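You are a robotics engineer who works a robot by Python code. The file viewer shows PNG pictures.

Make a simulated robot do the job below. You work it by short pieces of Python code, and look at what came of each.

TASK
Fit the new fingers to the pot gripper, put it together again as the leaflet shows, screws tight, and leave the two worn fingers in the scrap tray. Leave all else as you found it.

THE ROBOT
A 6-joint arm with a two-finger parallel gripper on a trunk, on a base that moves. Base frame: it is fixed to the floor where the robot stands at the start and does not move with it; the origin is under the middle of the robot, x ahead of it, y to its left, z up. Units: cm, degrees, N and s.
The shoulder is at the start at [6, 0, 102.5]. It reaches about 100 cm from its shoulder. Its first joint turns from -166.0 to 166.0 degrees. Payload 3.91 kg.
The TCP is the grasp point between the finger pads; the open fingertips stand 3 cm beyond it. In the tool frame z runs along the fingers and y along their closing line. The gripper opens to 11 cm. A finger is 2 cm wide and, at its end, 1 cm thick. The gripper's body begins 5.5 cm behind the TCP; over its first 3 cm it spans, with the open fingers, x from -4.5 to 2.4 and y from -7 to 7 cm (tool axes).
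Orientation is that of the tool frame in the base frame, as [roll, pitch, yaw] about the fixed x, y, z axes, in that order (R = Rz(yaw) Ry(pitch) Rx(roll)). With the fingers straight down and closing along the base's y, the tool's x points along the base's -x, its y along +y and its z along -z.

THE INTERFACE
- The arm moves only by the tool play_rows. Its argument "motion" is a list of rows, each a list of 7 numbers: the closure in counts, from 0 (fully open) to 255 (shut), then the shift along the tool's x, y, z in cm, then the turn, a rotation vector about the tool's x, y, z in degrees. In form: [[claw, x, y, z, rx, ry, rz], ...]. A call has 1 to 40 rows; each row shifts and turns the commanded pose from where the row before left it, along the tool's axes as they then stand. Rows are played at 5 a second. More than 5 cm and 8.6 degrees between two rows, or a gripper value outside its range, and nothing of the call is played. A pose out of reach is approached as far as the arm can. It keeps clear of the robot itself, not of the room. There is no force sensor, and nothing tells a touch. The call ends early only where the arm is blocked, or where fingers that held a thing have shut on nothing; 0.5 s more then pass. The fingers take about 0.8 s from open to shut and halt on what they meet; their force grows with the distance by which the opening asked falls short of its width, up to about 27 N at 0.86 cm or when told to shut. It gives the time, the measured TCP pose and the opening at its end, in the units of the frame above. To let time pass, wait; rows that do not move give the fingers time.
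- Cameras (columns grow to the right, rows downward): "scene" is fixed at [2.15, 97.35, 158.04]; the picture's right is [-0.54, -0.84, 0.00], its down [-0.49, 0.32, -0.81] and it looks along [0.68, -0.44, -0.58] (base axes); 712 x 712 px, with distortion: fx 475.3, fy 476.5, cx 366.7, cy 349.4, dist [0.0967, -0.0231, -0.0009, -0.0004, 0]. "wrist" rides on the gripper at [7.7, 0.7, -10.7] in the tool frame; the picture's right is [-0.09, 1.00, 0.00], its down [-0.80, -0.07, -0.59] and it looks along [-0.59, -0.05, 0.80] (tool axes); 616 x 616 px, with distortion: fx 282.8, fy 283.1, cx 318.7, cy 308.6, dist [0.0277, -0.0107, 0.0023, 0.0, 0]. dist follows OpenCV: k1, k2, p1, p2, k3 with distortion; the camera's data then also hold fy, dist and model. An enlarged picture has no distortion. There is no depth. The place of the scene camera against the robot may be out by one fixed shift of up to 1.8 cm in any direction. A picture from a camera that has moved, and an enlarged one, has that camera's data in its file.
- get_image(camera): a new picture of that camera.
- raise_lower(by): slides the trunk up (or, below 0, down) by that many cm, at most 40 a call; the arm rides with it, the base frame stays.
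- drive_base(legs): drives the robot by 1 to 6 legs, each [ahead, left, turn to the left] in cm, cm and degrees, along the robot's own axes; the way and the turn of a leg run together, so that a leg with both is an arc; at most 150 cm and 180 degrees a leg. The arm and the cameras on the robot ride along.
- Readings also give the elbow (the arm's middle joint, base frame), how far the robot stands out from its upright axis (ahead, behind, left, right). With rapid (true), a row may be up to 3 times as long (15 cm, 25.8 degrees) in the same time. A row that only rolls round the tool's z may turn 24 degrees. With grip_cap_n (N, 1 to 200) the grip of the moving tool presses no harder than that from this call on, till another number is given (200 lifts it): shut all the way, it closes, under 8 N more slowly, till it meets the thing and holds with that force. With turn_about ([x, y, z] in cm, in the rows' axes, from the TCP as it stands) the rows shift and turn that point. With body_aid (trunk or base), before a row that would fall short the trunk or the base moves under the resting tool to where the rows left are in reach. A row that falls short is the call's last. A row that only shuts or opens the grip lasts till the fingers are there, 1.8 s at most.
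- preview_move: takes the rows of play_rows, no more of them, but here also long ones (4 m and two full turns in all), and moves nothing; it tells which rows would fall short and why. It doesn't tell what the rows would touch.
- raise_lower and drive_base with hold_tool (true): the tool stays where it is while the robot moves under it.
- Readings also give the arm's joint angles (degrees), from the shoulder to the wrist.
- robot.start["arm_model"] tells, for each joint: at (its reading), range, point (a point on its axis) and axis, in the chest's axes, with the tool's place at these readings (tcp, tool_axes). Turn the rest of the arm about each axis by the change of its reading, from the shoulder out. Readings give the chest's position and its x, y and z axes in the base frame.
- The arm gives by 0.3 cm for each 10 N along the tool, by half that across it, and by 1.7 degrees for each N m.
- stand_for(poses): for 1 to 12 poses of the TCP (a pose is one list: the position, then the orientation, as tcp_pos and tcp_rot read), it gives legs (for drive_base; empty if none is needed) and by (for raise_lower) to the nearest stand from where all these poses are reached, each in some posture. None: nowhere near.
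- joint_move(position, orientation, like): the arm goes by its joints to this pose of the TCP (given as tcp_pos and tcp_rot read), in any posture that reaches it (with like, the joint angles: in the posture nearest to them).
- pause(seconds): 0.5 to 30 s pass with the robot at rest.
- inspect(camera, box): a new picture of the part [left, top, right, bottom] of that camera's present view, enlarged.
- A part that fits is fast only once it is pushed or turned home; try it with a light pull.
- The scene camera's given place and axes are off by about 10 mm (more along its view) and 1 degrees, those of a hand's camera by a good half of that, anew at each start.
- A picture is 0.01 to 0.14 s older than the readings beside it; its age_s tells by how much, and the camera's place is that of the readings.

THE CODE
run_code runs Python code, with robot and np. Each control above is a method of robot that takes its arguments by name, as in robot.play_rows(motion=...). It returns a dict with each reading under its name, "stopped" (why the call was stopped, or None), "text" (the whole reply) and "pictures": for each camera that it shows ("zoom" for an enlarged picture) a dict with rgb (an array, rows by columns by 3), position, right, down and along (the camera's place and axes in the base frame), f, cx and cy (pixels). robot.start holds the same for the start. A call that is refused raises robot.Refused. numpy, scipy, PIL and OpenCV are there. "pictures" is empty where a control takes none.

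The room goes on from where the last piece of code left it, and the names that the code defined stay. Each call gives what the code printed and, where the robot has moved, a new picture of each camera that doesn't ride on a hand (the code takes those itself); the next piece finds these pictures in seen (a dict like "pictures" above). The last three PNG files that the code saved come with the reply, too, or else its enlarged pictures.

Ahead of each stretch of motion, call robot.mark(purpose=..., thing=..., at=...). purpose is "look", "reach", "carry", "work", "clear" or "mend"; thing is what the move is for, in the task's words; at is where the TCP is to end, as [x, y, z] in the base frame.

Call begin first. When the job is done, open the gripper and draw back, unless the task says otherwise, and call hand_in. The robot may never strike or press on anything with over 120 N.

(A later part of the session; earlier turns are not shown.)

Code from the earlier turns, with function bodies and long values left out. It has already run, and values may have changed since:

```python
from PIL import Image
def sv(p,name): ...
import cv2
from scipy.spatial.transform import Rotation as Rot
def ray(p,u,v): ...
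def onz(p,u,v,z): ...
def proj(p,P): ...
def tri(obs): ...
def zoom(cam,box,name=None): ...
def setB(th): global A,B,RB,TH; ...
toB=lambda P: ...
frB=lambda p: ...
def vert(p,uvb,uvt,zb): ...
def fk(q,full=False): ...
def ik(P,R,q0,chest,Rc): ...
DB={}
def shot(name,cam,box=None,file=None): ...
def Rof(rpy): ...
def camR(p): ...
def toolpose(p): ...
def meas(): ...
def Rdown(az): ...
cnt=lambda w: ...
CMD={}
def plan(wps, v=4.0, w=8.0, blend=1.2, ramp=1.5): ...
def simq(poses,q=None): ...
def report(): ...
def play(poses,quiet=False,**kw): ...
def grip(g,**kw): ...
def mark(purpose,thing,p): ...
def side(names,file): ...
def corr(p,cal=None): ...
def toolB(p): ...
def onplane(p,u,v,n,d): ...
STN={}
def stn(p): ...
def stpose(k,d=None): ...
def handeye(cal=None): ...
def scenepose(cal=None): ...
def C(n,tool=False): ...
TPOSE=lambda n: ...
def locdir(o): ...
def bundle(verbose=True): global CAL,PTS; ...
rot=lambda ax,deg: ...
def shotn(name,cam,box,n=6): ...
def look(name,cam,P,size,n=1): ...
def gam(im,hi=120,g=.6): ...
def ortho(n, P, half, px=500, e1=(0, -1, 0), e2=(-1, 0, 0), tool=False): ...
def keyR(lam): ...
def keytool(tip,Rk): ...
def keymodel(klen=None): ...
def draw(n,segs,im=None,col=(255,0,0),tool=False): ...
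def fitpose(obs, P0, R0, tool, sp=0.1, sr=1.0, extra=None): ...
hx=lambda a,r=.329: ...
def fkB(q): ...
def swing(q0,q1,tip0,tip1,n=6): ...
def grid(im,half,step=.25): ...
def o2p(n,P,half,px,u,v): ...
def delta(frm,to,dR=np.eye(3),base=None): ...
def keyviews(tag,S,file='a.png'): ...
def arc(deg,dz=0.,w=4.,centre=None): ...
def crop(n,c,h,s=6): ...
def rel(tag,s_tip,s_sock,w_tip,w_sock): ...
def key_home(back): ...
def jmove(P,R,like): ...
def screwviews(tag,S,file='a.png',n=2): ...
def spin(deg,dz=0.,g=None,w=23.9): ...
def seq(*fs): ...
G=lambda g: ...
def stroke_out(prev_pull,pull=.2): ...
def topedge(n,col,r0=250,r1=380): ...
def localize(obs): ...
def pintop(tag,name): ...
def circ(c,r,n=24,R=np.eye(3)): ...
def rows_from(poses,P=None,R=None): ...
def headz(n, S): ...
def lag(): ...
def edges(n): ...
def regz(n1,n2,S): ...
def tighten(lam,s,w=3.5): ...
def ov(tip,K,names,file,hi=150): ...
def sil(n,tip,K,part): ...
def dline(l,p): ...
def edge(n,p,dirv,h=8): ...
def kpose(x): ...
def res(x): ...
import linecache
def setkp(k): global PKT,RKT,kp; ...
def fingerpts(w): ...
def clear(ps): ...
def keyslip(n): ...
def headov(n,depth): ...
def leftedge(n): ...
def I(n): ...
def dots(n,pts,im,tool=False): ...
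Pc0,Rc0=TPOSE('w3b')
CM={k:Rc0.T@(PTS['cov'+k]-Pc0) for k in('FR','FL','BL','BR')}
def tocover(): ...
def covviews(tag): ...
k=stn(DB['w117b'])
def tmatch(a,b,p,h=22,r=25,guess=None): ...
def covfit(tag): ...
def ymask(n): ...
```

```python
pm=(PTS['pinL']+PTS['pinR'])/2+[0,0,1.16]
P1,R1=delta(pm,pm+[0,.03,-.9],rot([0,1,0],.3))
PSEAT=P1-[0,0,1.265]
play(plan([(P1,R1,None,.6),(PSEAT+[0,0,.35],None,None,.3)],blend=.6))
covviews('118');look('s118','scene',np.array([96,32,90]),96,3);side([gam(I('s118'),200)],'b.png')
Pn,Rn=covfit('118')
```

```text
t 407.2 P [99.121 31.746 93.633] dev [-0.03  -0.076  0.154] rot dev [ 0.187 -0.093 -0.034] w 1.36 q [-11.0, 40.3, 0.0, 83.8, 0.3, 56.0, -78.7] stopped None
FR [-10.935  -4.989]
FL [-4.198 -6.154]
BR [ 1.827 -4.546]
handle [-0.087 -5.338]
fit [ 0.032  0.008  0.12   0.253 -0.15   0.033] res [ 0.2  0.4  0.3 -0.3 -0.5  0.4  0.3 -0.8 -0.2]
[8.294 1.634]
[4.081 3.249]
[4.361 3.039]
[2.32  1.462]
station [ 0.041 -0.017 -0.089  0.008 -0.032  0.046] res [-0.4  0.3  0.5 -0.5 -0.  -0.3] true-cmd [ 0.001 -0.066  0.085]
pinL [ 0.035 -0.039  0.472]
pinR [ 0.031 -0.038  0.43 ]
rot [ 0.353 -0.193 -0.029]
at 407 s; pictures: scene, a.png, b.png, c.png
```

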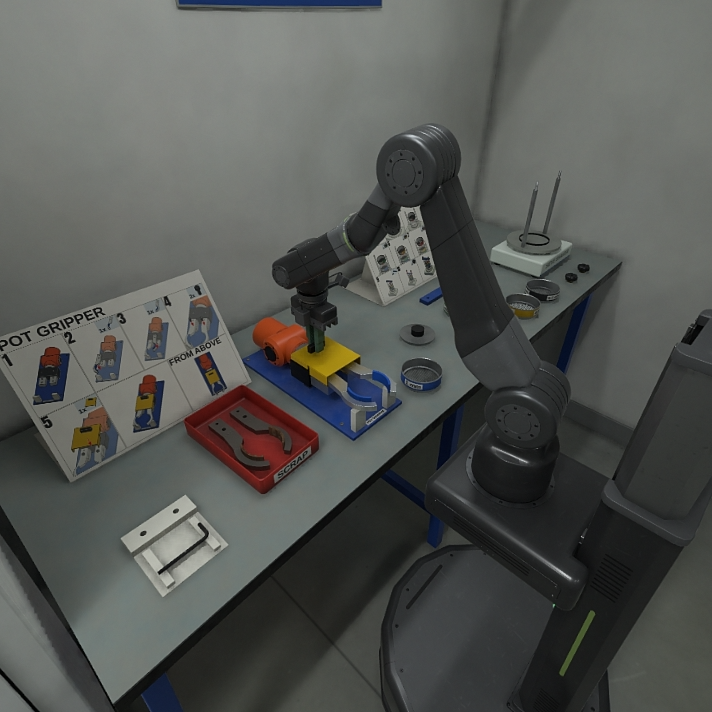

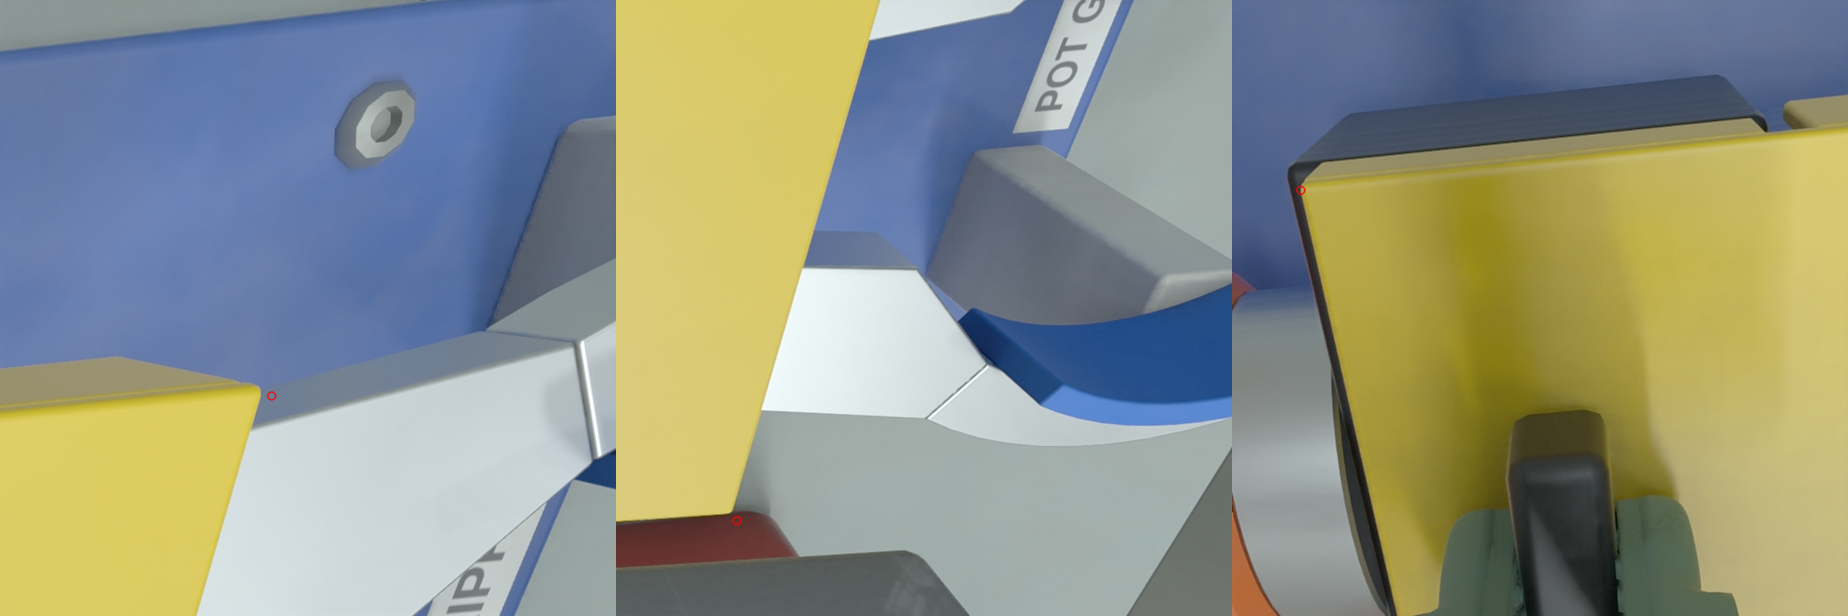

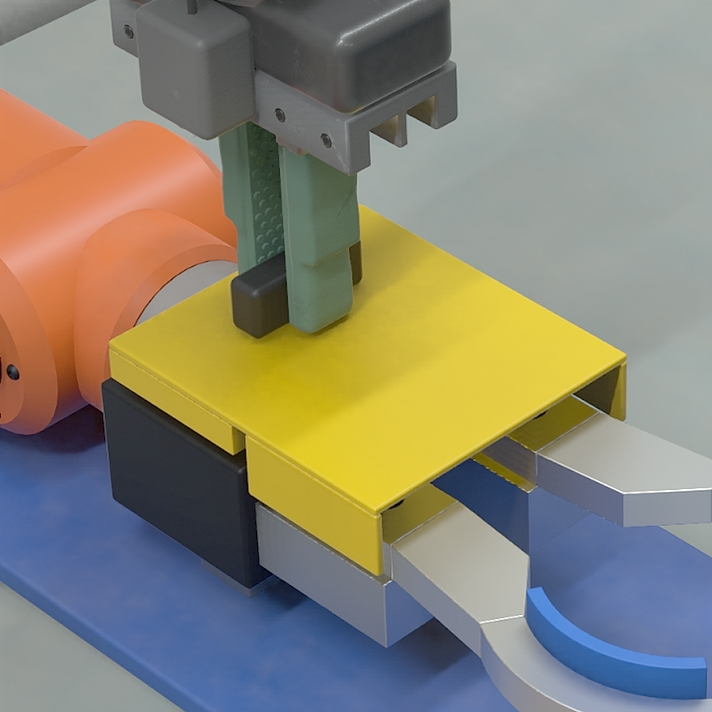

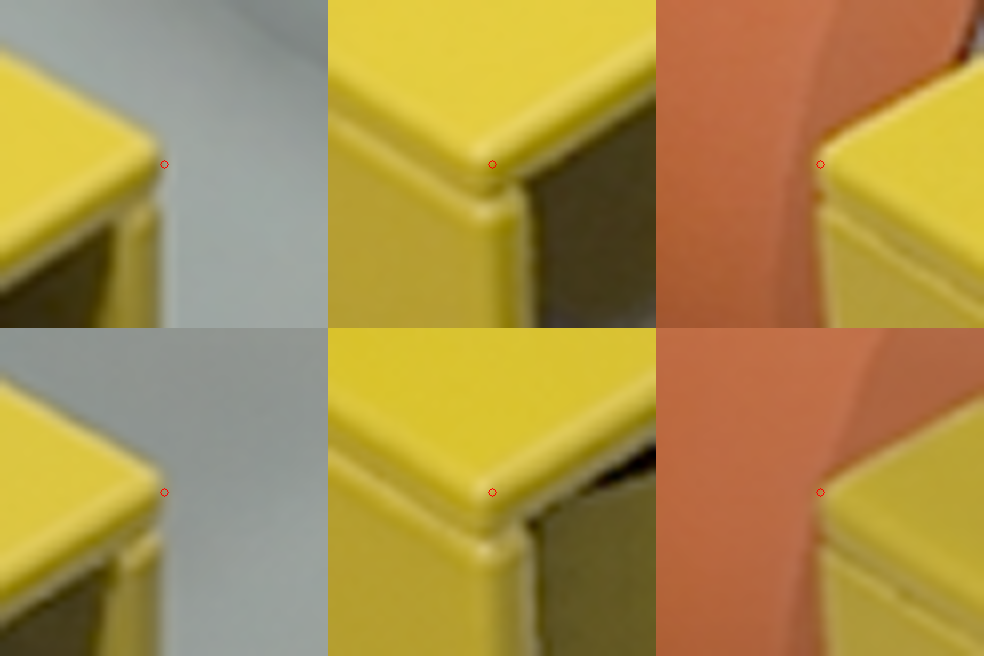

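```python
mark('work','cover of the pot gripper',PSEAT)
play(plan([(PSEAT+[0,.01,-.8],None,None,.3)]))
covviews('119');look('s119','scene',np.array([96,32,90]),96,3);side([gam(I('s119'),200)],'b.png')
Pn,Rn=covfit('119')
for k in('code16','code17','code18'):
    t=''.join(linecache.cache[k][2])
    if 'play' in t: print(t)
```

```text
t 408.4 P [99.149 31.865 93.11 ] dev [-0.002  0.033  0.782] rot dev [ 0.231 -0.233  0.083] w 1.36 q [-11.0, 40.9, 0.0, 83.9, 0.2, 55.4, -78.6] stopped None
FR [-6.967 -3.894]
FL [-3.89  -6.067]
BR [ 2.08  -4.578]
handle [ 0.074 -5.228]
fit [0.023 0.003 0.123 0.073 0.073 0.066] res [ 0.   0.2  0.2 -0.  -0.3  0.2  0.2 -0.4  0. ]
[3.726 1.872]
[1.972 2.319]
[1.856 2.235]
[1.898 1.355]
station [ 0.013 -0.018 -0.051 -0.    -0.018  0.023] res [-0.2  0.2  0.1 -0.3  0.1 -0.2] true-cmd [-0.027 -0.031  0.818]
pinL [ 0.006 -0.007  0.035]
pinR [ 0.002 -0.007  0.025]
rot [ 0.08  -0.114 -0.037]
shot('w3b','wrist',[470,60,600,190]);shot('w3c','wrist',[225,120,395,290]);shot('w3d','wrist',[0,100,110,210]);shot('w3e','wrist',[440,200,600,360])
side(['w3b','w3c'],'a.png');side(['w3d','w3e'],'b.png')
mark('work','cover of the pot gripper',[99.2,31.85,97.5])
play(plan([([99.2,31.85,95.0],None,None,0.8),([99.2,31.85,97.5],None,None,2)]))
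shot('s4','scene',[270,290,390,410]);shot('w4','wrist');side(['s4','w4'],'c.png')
at 408 s; pictures: scene, a.png, b.png, c.png
```

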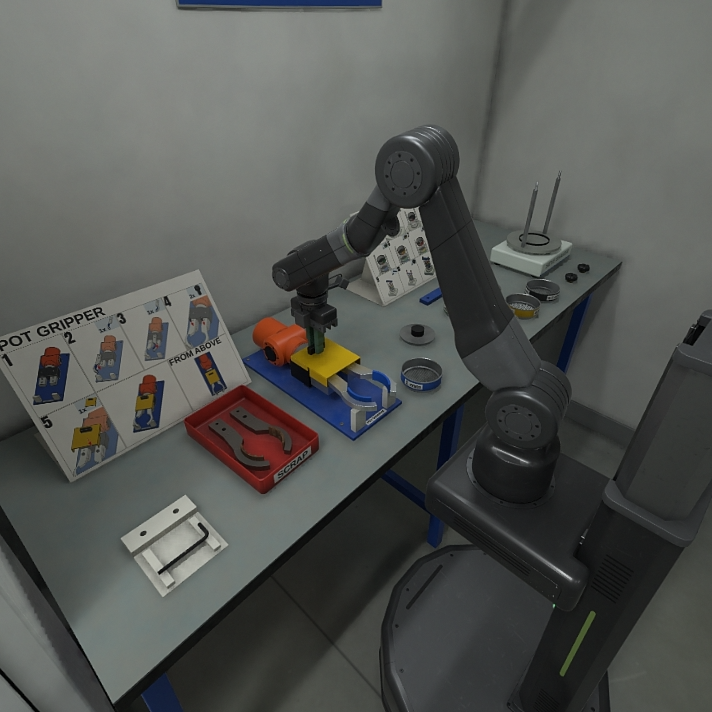

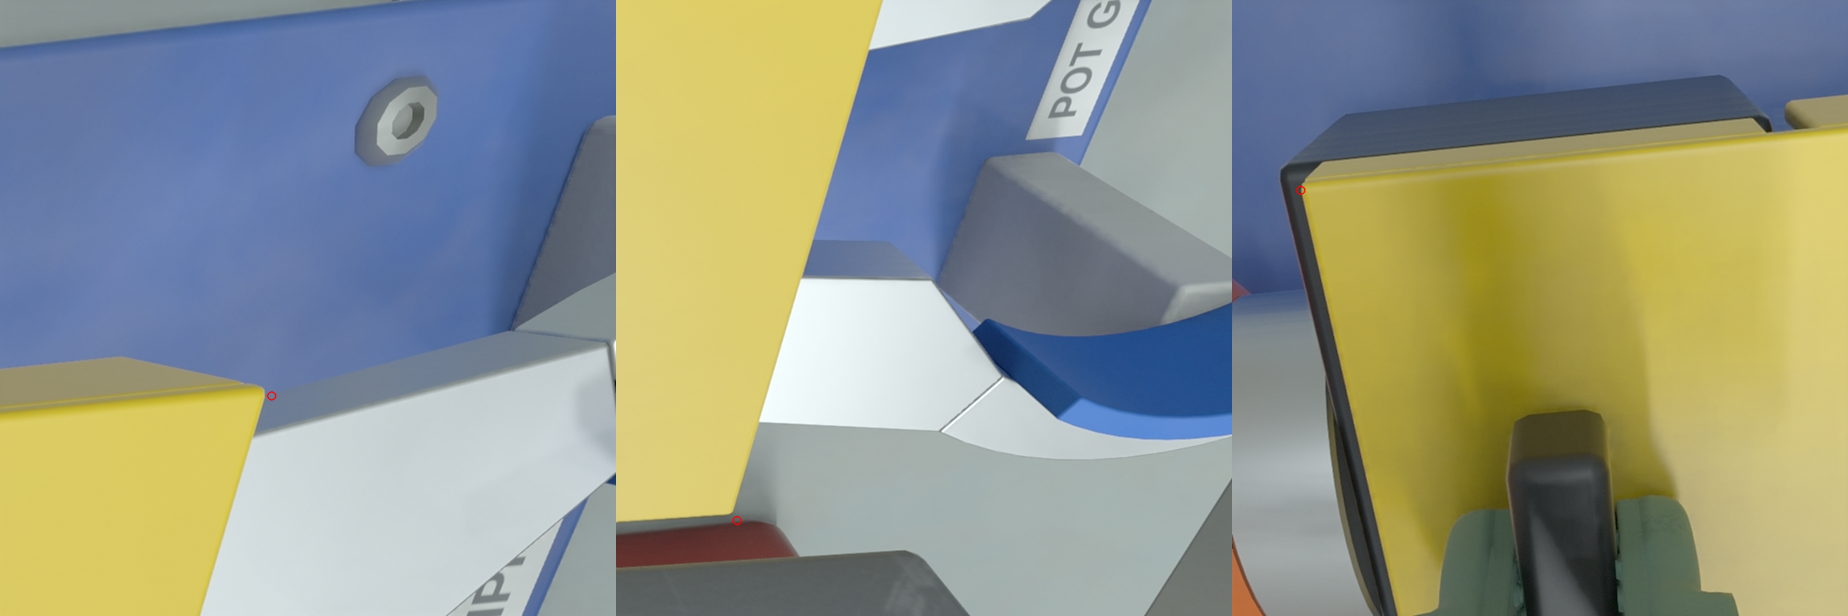

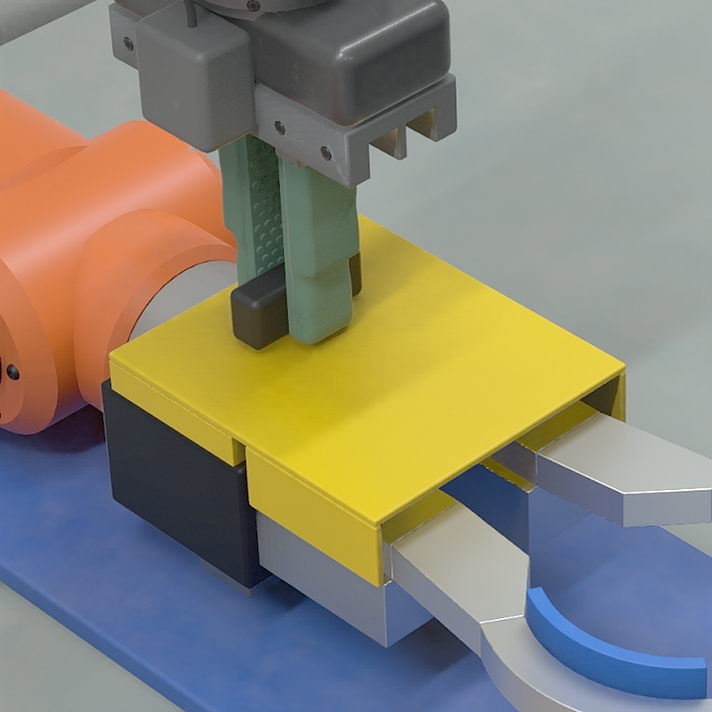

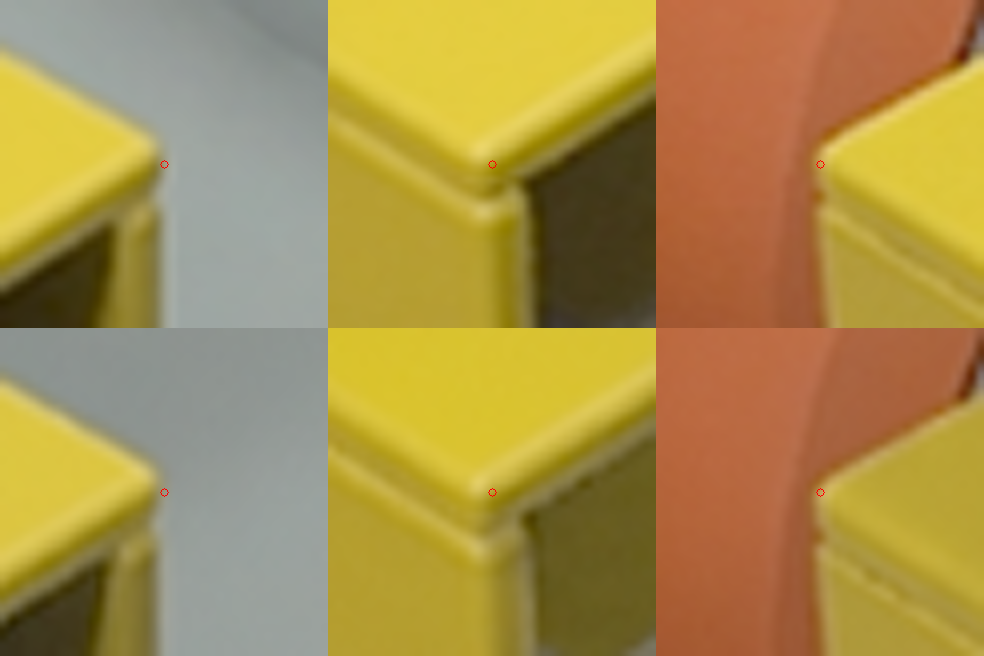

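```python
play(plan([(PSEAT+[0,.01,.17],None,None,.3)]))
covviews('120');look('s120','scene',np.array([96,32,90]),96,3)
Pn,Rn=covfit('120')
for k in('FR','FL','BL'):
    p=proj(C('s119'),PTS['cov'+k])[0];print(k,tmatch(I('s119').mean(2),I('s120').mean(2),p,h=14,r=10)-p)
side([gam(I('s119'),200),gam(I('s120'),200)],'b.png')
```

```text
t 409.6 P [99.149 31.866 93.111] dev [-0.002  0.034 -0.187] rot dev [ 0.237 -0.234  0.084] w 1.36 q [-11.1, 40.6, 0.0, 84.1, 0.2, 55.3, -78.6] stopped None
FR [-6.803 -3.659]
FL [-3.798 -5.918]
BR [ 2.148 -4.549]
handle [ 0.079 -5.169]
fit [0.022 0.003 0.123 0.059 0.07  0.07 ] res [ 0.   0.2  0.1 -0.  -0.3  0.2  0.2 -0.4  0. ]
[0.469 0.051]
[-0.266  0.464]
[0.313 0.057]
[ 0.538 -0.178]
station [ 0.018 -0.02  -0.05   0.002 -0.017  0.028] res [-0.2  0.2  0.5 -0.5 -0.2  0. ] true-cmd [-0.022 -0.033 -0.151]
pinL [ 0.01  -0.007  0.036]
pinR [ 0.006 -0.007  0.026]
rot [ 0.085 -0.099 -0.035]
FR [-0.007  0.014]
FL [-0.015 -0.022]
BL [-0.003 -0.001]
at 410 s; pictures: scene, a.png, c.png, b.png
```

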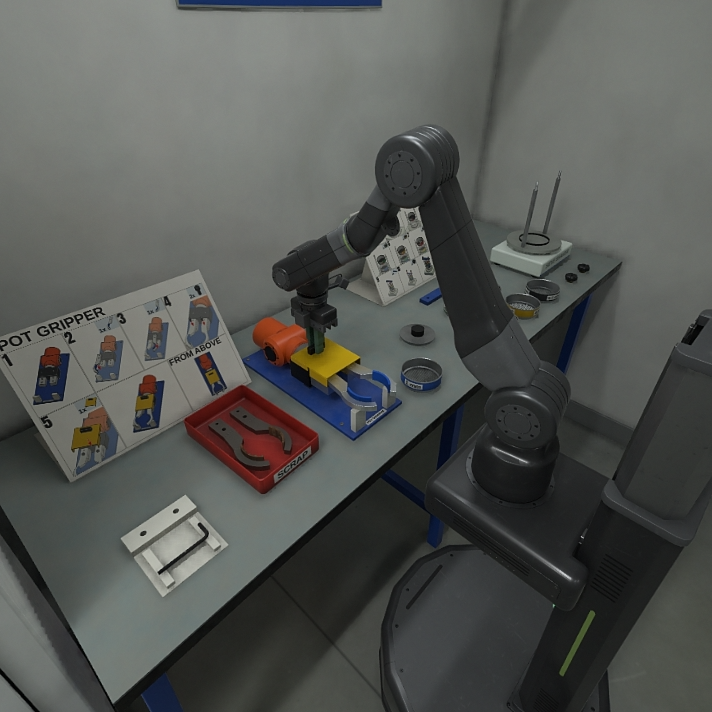

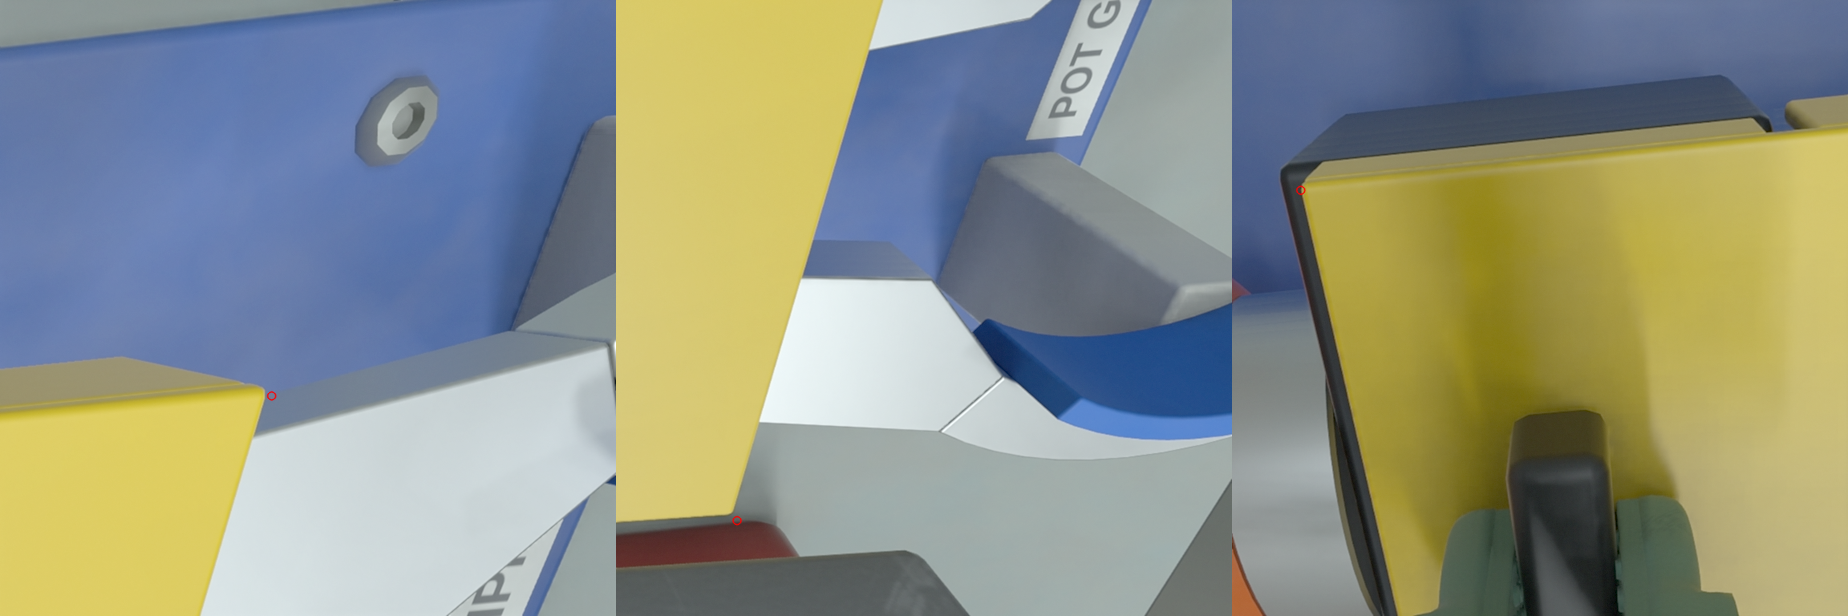

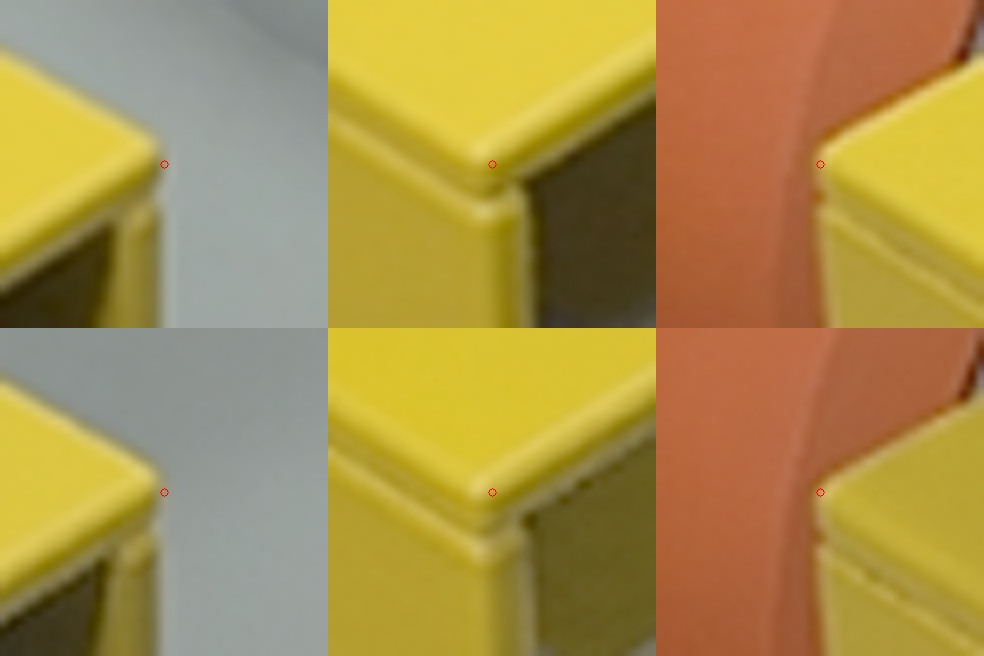

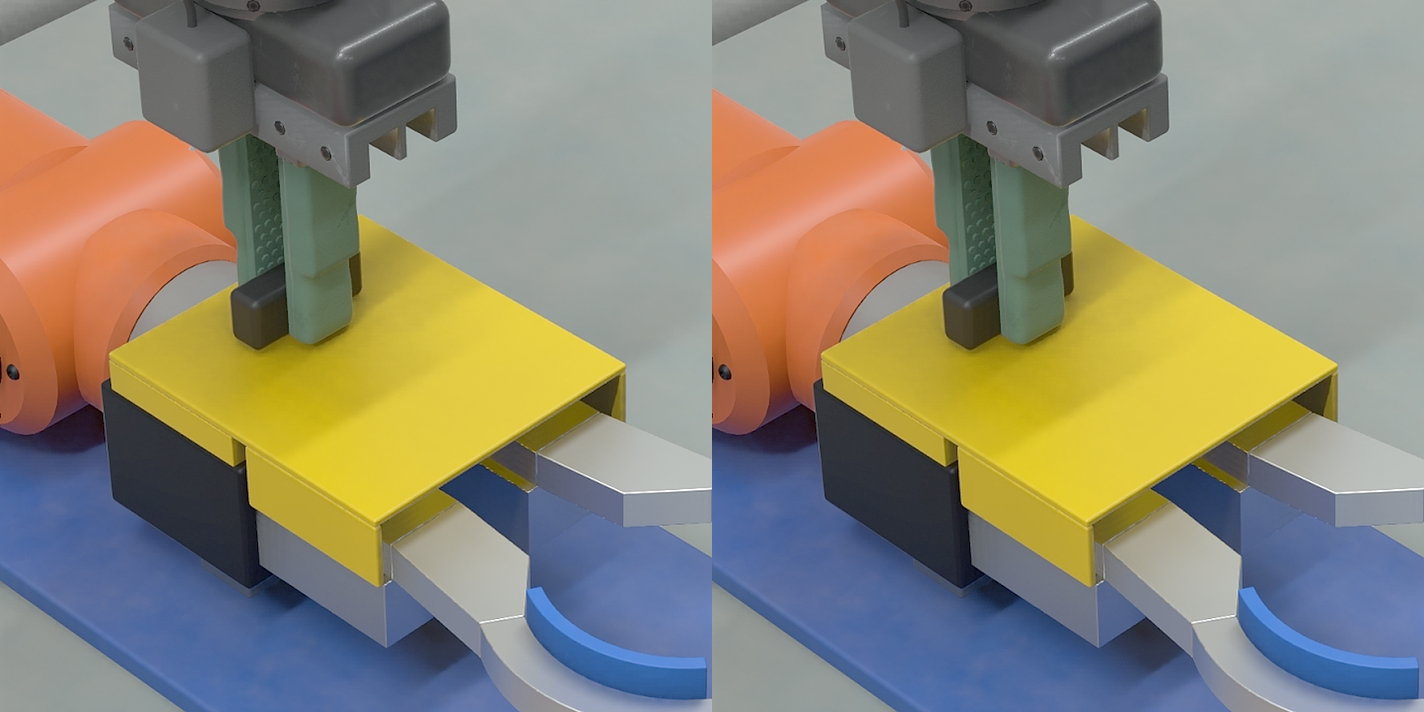

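```python
Pend=np.array([86.,29.,112.])
mark('clear','cover of the pot gripper',Pend)
play(seq(G(cnt(3.2)),lambda:plan([(CMD['P']+[0,0,5],None,cnt(5),3),(Pend,None,0)],v=4.2)))
shotn('sEnd','scene',[0,0,712,712],2)
look('s121','scene',np.array([94,32,87]),150,3);look('s122','scene',np.array([95,55,82]),150,3)
side([gam(I('s121'),200),gam(I('s122'),200)],'a.png')
shotn('s123','scene',[0,255,255,510],3);shot('w121','wrist')
side([gam(I('s123'),200),gam(I('w121'),230)],'b.png')
side([gam(I('S0'),200),gam(I('sEnd'),200)],'c.png')
# cover against the first picture
c0=DB['Z1'];look('s124','scene',np.array([96,32,90]),100,4)
for k in('FR','FL','BL','BR'):
    p=proj(C('Z1'),PTS['cov'+k])[0];g=proj(C('s124'),PTS['cov'+k])[0];print(k,tmatch(I('Z1').mean(2),I('s124').mean(2),p,h=12,r=8,guess=g)-g)
print(DB['Z1']['f'],DB['s124']['f'])
```

```text
t 413.1 P [ 85.939  28.901 111.959] dev [-0.061 -0.099 -0.041] rot dev [-0.048  0.125 -0.02 ] w 10.97 q [-10.9, 11.7, 0.0, 91.5, 0.0, 77.2, -78.6] stopped None
FR [-0.555 -0.259]
FL [-0.566 -0.362]
BL [-0.039 -0.229]
BR [-0.276 -0.141]
3393.9 3396.7
at 413 s; pictures: scene, a.png, b.png, c.png
```

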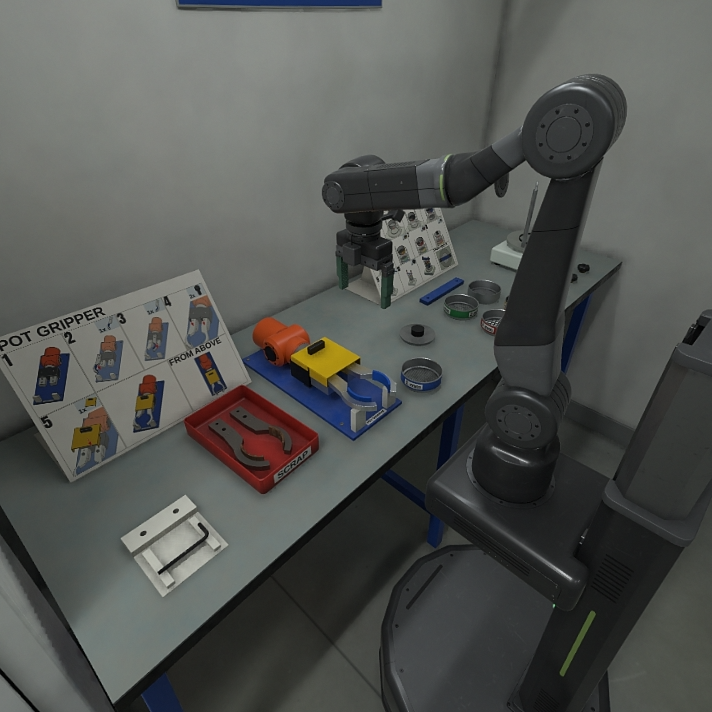

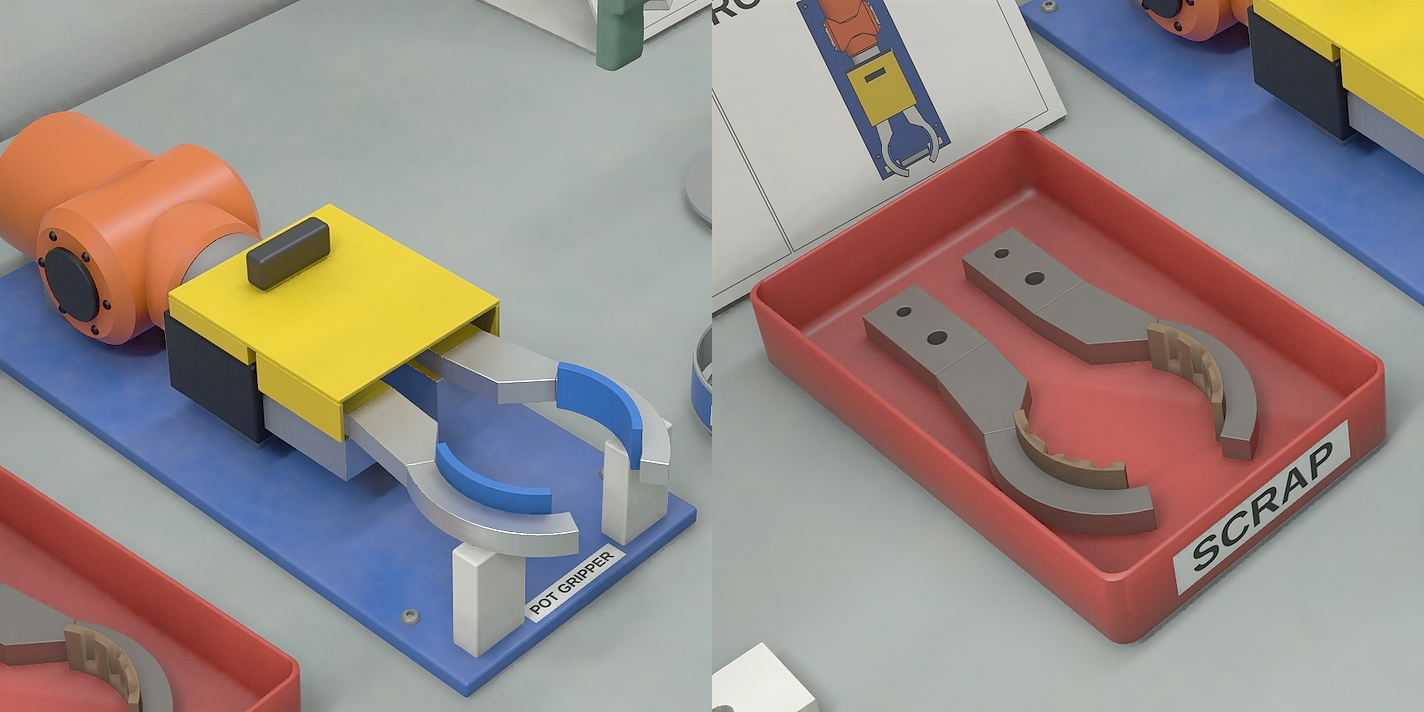

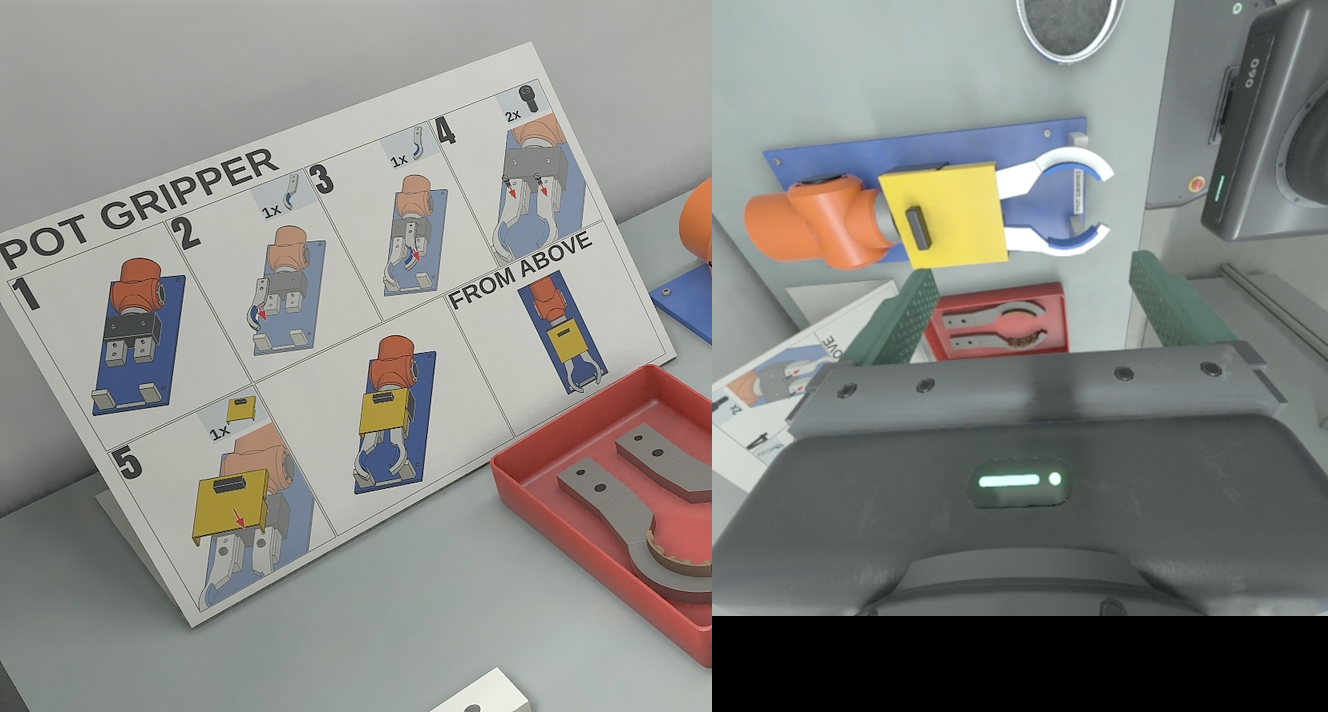

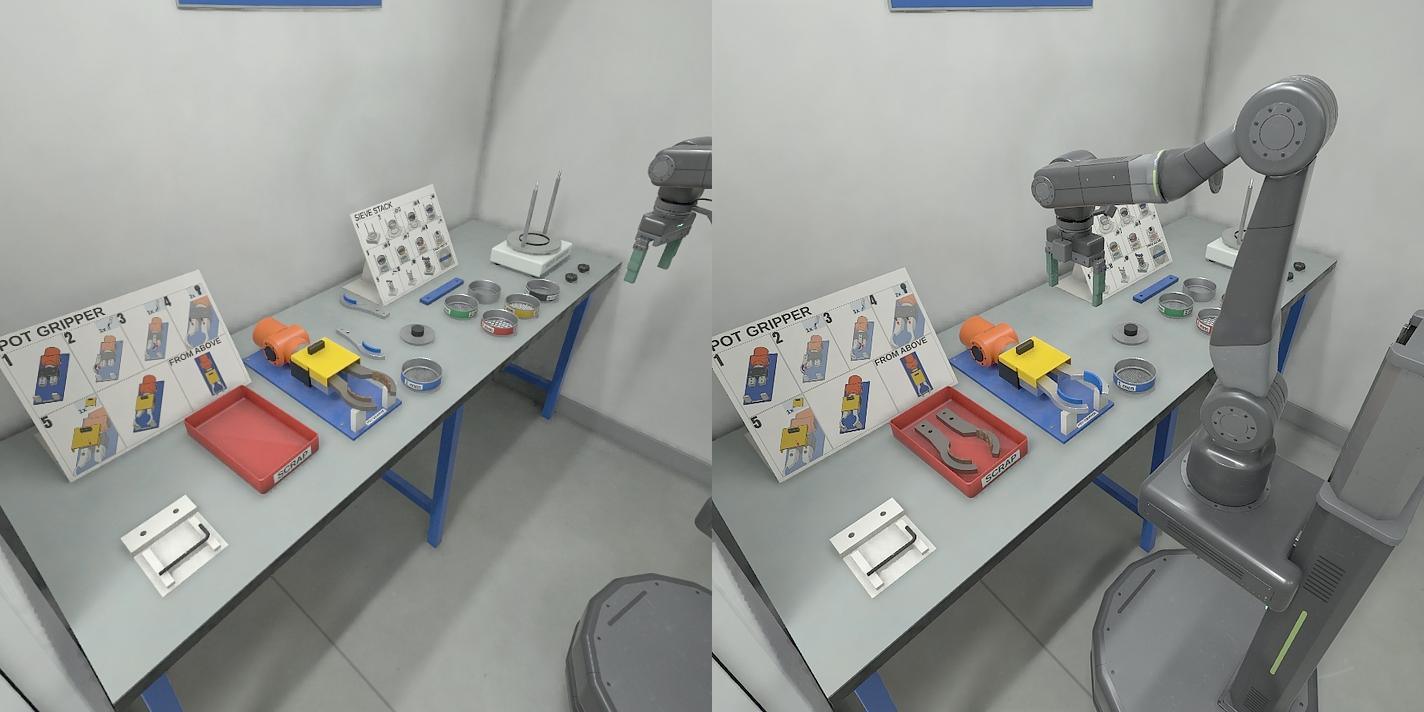

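Request:
hand_in()

```text
Handed in.
```

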